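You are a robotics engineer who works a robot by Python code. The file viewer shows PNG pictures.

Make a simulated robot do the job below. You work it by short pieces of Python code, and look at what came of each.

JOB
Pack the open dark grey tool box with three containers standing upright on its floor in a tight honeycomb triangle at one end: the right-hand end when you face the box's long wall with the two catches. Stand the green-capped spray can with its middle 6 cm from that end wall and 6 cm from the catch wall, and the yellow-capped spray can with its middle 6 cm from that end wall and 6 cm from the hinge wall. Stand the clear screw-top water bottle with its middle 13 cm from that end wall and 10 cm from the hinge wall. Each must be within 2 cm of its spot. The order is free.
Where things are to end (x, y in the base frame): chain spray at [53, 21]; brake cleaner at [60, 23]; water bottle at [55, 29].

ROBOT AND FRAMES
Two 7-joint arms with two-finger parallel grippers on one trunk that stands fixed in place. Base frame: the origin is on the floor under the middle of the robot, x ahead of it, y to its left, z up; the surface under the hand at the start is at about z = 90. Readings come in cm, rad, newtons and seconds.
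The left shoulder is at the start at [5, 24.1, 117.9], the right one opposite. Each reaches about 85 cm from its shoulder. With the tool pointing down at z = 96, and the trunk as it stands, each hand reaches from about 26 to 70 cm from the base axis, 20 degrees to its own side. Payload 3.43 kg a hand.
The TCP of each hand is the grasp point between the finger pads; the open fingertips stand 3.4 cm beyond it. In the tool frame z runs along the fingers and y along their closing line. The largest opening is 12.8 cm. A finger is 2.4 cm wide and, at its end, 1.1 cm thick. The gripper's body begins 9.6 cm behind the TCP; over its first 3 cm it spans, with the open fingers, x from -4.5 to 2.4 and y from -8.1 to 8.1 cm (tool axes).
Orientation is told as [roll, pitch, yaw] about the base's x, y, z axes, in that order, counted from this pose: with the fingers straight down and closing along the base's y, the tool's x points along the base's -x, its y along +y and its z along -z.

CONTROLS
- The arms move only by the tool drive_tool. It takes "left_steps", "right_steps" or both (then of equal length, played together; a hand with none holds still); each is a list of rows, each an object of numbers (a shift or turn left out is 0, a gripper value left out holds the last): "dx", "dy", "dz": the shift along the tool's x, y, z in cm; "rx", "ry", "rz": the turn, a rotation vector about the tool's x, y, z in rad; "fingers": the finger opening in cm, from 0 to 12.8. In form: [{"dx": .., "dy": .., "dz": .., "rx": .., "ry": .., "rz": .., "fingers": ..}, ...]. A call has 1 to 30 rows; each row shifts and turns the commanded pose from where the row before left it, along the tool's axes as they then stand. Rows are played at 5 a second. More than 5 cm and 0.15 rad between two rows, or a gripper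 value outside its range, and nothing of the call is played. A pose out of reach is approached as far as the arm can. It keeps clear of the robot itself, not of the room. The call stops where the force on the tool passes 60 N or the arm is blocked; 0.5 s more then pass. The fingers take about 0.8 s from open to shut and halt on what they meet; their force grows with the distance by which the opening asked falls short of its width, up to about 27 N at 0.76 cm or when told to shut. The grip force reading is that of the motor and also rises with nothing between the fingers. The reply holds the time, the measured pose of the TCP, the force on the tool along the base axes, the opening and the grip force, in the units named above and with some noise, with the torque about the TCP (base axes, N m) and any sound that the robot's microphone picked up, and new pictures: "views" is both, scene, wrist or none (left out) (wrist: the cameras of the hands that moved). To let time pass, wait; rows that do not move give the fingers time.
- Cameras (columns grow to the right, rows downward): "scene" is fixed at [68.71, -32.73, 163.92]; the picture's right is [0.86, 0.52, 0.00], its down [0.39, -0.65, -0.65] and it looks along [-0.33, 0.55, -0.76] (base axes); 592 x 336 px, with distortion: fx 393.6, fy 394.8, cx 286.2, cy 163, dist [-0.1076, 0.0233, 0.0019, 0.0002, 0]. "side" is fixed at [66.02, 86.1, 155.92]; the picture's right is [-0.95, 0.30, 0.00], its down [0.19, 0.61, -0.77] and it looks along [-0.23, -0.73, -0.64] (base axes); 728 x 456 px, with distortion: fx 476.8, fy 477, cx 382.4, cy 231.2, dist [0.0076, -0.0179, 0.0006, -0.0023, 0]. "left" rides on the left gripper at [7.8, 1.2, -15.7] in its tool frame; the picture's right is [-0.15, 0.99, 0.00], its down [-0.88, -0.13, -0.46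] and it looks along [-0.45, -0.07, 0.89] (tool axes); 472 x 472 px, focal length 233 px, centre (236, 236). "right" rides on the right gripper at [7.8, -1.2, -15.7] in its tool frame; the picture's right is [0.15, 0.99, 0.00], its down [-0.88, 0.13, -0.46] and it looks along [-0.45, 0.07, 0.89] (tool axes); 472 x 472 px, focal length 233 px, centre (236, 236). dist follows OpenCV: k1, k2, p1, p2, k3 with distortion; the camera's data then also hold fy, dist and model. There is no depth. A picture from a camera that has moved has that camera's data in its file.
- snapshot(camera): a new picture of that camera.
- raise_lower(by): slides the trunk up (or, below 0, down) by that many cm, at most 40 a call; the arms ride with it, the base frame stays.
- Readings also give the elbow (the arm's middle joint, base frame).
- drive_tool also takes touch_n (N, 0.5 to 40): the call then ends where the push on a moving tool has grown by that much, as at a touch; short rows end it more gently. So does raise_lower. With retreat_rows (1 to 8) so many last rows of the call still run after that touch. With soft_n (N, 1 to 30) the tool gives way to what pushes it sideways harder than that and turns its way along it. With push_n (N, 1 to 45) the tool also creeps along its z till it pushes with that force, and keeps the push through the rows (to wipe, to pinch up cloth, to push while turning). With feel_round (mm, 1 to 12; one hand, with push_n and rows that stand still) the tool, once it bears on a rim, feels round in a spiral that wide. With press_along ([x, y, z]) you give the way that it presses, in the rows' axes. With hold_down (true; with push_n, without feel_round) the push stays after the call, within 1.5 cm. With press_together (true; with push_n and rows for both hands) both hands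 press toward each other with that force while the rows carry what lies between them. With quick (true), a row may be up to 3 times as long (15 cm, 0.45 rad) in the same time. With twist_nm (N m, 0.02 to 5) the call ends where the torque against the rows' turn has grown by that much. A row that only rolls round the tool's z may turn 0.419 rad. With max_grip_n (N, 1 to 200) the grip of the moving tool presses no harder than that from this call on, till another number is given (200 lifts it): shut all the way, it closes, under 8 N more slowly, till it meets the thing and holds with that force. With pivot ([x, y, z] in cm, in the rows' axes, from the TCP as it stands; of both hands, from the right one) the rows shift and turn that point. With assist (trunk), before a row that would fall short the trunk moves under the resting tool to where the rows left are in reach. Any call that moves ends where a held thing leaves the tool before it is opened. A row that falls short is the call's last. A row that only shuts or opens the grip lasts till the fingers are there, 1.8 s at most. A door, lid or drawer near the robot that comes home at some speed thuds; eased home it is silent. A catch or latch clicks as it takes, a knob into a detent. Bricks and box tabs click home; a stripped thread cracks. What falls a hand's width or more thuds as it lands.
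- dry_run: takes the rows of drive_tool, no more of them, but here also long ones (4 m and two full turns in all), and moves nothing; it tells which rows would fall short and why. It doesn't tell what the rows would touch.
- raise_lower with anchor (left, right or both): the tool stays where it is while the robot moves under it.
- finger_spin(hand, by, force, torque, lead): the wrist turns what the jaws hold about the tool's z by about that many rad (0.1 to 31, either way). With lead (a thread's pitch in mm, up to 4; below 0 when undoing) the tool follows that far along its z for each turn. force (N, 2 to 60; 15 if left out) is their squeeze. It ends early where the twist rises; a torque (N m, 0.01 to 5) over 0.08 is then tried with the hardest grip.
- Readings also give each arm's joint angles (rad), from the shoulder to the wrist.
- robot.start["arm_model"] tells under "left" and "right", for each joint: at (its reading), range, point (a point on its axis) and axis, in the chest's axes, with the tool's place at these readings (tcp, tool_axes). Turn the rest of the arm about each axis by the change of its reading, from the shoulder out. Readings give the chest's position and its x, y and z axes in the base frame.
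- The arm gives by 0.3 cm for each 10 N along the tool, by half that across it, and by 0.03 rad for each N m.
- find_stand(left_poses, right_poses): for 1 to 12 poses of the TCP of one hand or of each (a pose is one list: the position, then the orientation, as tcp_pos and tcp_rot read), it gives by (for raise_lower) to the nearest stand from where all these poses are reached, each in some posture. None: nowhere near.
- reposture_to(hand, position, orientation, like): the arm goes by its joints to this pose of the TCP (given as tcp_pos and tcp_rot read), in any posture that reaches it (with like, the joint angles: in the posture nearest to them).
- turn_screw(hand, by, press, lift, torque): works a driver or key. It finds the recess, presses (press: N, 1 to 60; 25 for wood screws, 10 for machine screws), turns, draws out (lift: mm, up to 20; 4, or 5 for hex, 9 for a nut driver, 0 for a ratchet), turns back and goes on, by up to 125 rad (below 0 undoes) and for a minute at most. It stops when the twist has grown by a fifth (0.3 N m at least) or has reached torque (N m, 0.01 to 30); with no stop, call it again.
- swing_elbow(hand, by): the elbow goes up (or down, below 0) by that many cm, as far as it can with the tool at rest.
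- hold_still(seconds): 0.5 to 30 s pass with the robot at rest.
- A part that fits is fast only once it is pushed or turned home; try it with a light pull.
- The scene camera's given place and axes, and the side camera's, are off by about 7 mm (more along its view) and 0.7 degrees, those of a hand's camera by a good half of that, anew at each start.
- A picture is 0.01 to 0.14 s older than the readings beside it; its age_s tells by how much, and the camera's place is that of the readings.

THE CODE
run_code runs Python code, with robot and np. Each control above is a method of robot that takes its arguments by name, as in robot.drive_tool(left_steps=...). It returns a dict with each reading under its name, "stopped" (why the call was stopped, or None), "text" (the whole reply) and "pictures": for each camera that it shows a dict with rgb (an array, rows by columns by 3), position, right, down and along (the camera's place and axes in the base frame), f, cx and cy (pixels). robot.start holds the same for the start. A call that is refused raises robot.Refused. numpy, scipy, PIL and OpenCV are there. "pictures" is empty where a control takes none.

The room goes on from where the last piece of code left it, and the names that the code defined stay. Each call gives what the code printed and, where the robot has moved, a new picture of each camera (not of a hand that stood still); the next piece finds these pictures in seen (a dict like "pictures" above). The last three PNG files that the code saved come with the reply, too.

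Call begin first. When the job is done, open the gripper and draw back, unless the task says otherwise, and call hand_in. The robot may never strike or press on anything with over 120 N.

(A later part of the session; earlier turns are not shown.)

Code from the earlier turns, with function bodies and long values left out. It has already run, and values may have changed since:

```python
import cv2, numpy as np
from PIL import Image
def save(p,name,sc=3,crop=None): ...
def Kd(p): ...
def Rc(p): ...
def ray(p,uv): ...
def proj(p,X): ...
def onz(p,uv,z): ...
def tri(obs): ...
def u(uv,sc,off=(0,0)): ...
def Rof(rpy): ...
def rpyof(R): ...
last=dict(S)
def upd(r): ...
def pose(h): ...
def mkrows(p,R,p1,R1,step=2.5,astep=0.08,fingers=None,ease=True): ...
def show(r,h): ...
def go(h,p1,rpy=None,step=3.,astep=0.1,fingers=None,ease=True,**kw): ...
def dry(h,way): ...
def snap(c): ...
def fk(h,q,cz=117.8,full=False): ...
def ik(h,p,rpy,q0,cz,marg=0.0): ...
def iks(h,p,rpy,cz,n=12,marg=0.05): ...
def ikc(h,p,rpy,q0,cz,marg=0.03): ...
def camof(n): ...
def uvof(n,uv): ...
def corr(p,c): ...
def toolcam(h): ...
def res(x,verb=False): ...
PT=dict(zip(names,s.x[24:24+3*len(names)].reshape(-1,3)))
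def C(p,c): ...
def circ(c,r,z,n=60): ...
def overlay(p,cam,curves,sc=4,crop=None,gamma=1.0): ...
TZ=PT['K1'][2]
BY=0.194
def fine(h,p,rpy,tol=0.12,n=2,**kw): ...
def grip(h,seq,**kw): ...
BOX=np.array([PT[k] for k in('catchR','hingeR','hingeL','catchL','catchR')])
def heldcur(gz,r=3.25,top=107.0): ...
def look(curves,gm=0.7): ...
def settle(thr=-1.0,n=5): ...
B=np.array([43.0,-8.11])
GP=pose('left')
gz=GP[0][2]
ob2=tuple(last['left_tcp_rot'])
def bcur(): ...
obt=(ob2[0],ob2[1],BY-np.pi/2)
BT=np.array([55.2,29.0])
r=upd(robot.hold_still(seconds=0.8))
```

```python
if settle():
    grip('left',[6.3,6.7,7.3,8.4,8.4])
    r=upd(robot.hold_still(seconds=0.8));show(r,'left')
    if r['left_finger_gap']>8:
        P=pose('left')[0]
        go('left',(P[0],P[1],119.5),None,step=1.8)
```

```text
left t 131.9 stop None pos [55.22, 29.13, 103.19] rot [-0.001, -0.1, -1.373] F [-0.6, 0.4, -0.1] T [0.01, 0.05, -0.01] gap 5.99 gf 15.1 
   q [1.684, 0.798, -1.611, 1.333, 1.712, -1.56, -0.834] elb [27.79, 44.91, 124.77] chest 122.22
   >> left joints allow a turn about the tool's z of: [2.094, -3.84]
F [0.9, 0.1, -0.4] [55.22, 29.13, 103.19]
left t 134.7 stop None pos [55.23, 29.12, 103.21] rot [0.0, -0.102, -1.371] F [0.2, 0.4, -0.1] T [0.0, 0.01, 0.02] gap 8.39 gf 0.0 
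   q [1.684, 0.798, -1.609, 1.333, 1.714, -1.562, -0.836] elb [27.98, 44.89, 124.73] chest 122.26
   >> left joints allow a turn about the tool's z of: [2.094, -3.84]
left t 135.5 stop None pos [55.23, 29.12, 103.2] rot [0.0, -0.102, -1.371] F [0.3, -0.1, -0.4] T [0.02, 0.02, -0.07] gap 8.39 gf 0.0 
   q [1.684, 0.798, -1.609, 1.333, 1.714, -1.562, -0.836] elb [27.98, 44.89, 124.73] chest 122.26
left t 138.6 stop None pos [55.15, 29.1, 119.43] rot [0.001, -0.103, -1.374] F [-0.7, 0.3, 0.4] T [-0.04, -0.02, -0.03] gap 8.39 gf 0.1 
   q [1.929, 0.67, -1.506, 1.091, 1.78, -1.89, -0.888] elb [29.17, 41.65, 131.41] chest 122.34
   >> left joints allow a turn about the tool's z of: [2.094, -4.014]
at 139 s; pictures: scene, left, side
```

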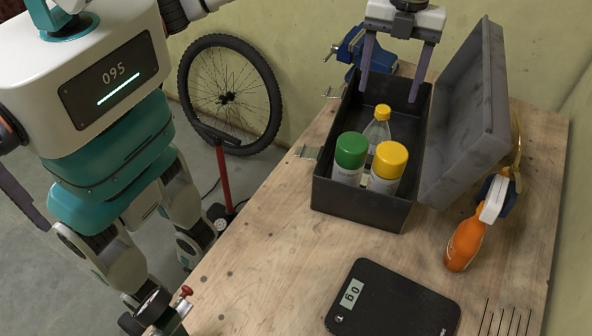

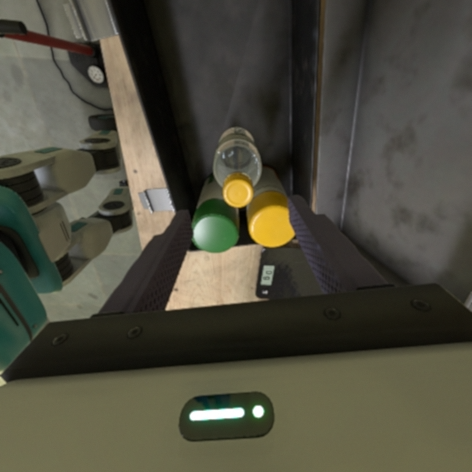

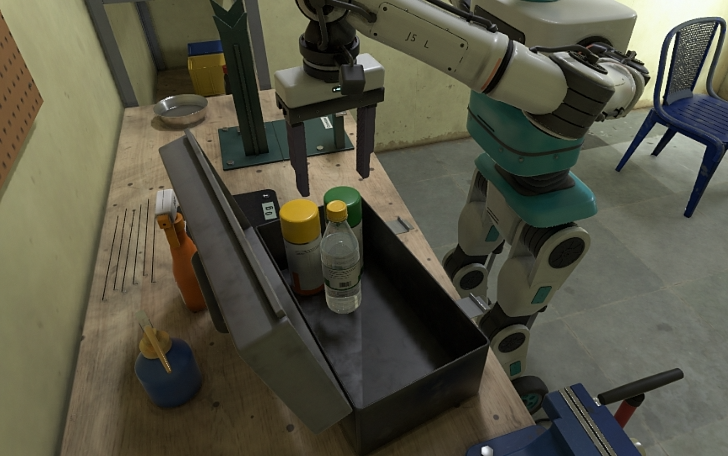

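```python
grip('left',[12.8,12.8]); Vf=snap('left')
dry('left',[((38,32,122),(0,-0.2,0))])
go('left',(38,32,122),(0,-0.2,0),astep=0.12)
upd(robot.hold_still(seconds=2))
fin={'green':(52.63,21.3),'yellow':(60.33,22.9),'bottle':(55.22,29.12)}
cur=[circ(fin[k],3.25,z) for k in('green','yellow') for z in(TZ+.4,107.4)]+[circ(fin['bottle'],1.55,111.65),circ(fin['bottle'],3.2,TZ+1.4),BOX]
Image.fromarray(overlay(Vf,'left',cur,5,(120,80,360,320),0.7)).save('a.png')
Image.fromarray(overlay(snap('scene'),'scene',cur,5,(270,20,470,260),0.7)).save('b.png')
Image.fromarray(overlay(snap('side'),'side',cur,5,(220,130,460,350),0.7)).save('c.png')
ex=(PT['hingeR']-PT['catchR'])[:2];Wd=np.linalg.norm(ex);ex/=Wd;ey=np.array([-ex[1],ex[0]])
for k,c in fin.items():
    d=np.array(c)-PT['catchR'][:2];print(k,'end wall %.1f catch wall %.1f hinge wall %.1f'%(d@ey,d@ex,Wd-d@ex))
```

```text
left t 139.8 stop None pos [55.14, 28.94, 119.46] rot [0.001, -0.103, -1.374] F [-0.1, -0.5, 0.8] T [0.02, 0.01, 0.02] gap 12.79 gf 0.0 
   q [1.929, 0.668, -1.504, 1.089, 1.78, -1.89, -0.888] elb [29.17, 41.65, 131.41] chest 122.34
   >> left joints allow a turn about the tool's z of: [2.094, -4.014]
every row is in reach
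left t 143.6 stop None pos [38.14, 32.1, 121.96] rot [-0.001, -0.203, -0.004] F [0.1, -0.3, 0.0] T [0.04, -0.02, 0.02] gap 12.79 gf 0.1 
   q [2.178, 1.176, -1.489, 1.963, 1.906, -1.923, 0.85] elb [16.27, 51.86, 130.43] chest 122.3
   >> left joints allow a turn about the tool's z of: [3.84, -2.094]
green end wall 6.0 catch wall 5.9 hinge wall 14.1
yellow end wall 6.1 catch wall 13.8 hinge wall 6.3
bottle end wall 13.2 catch wall 10.0 hinge wall 10.1
at 146 s; pictures: scene, left, side, a.png, b.png, c.png
```

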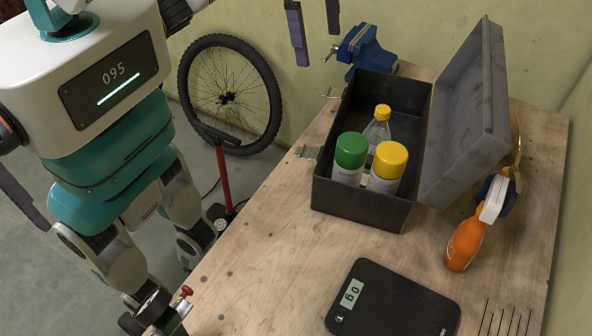

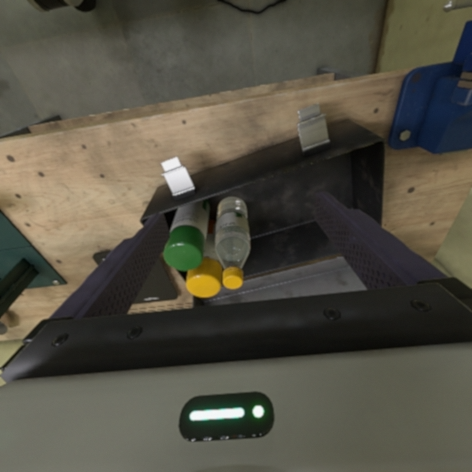

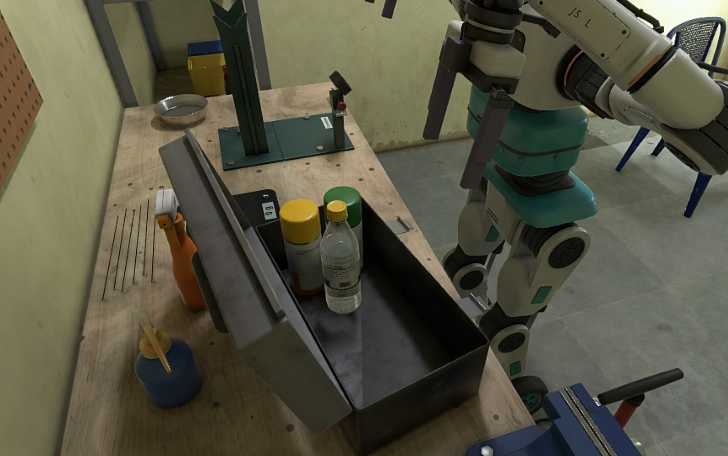

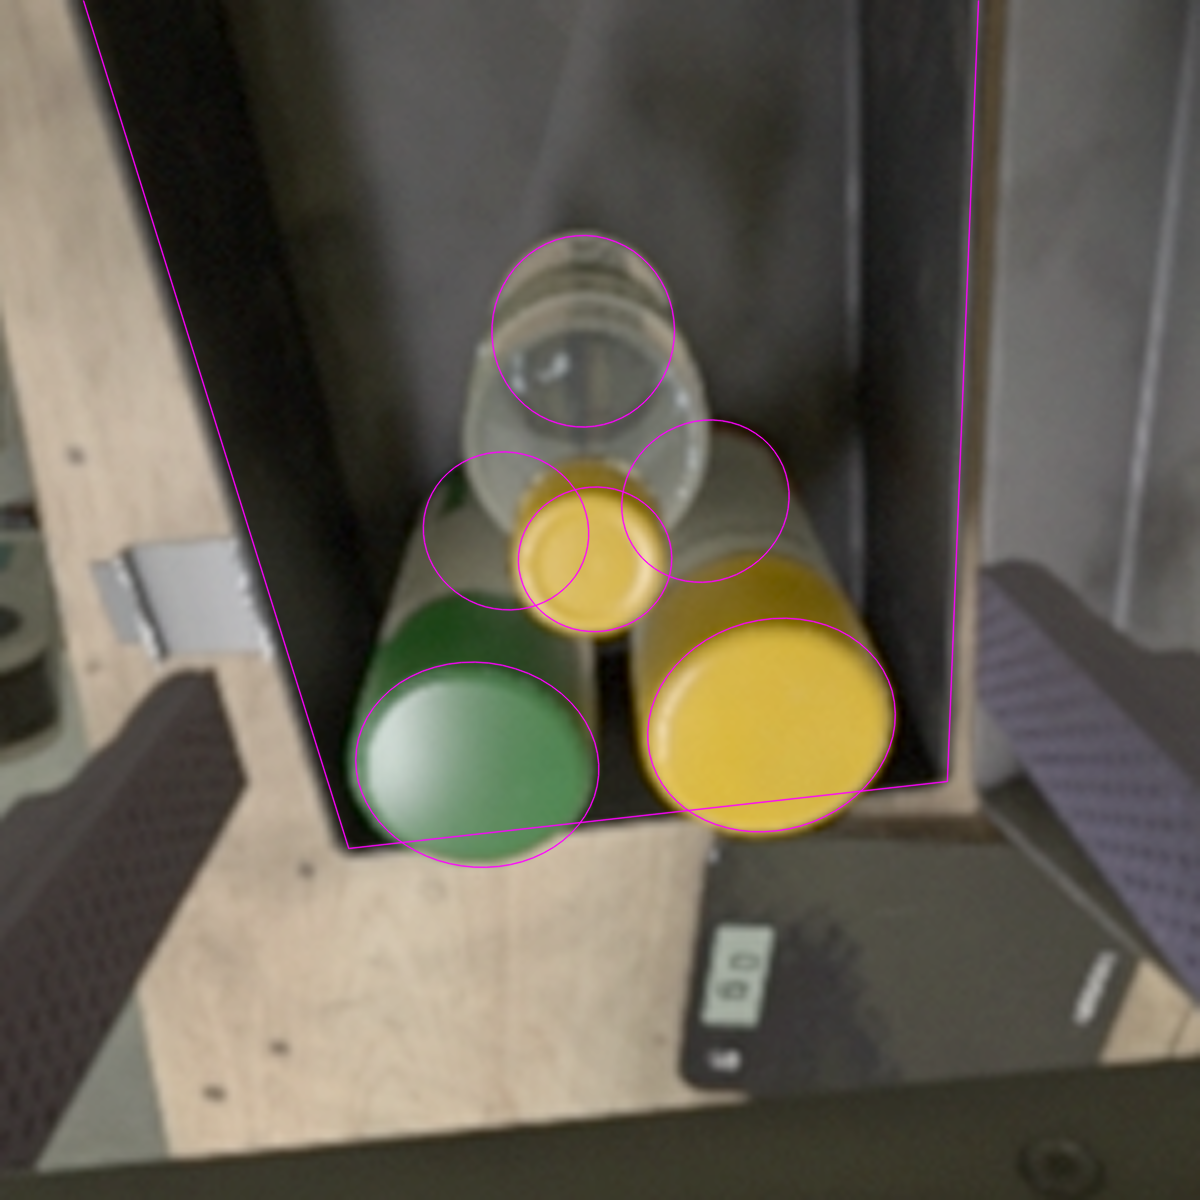

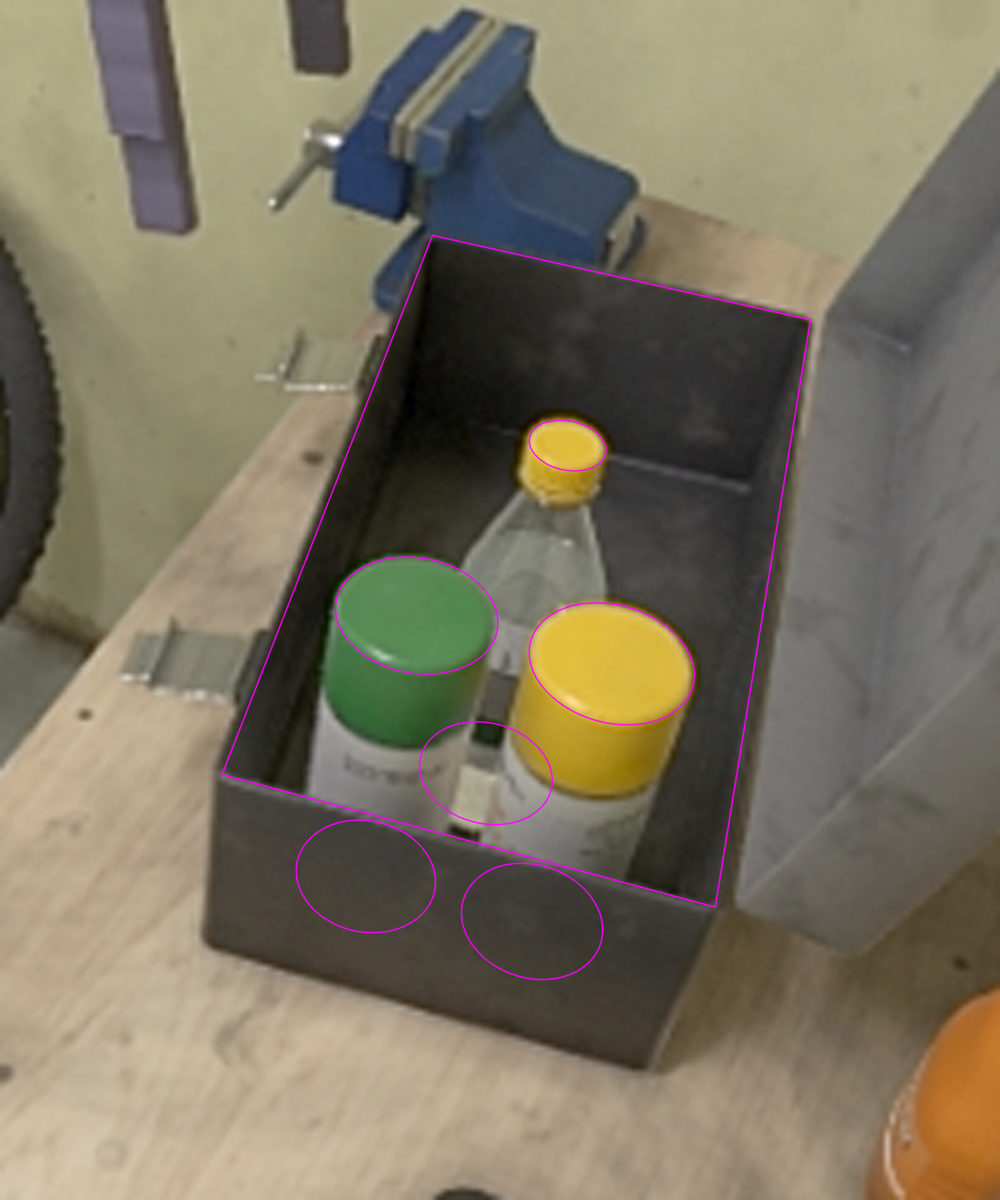

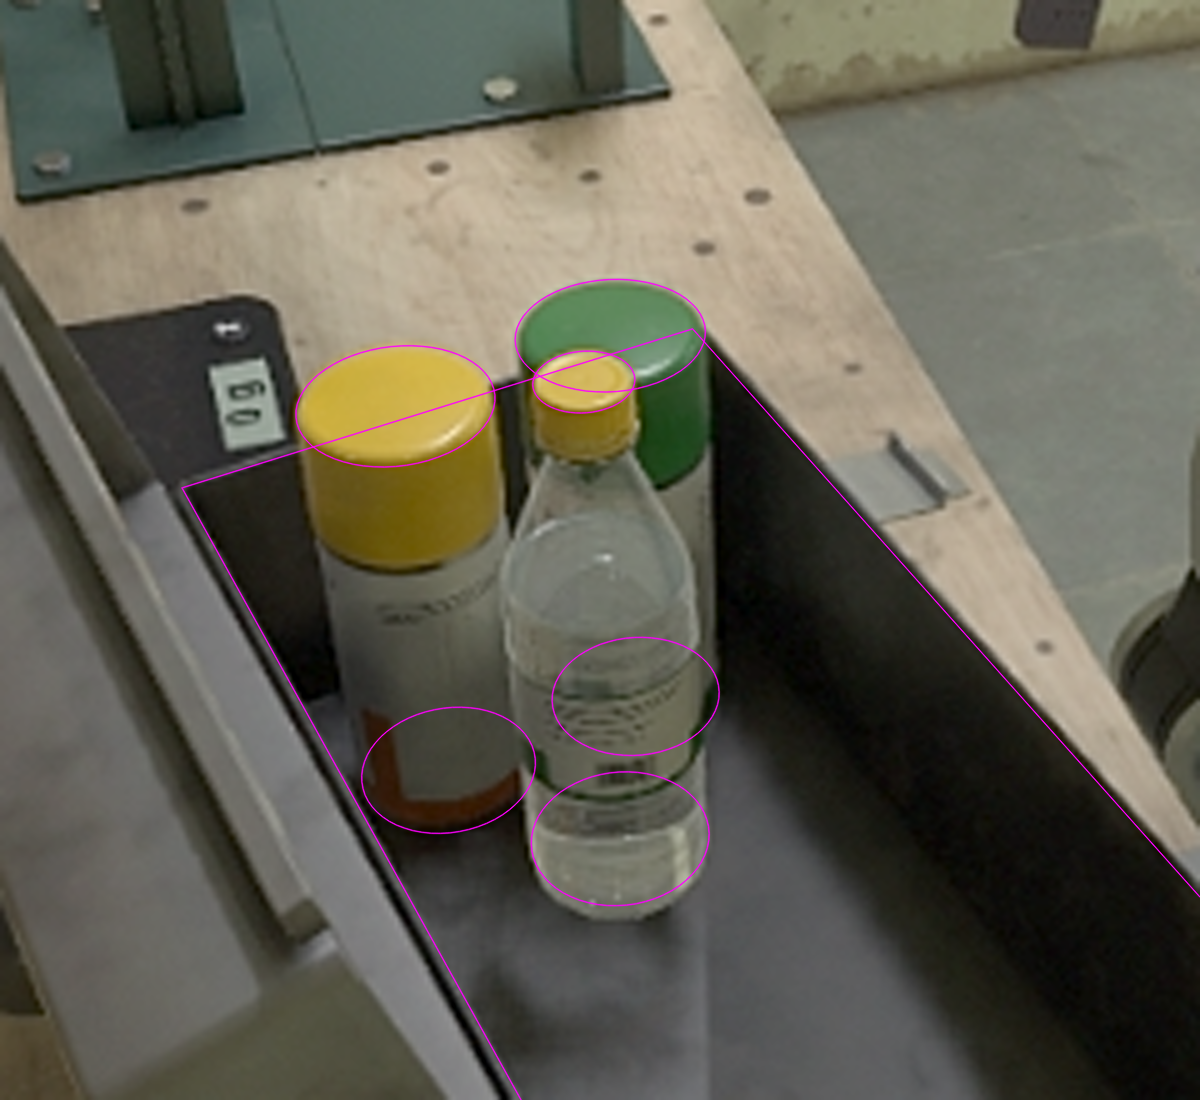

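Request:
hand_in()

```text
Handed in.
```

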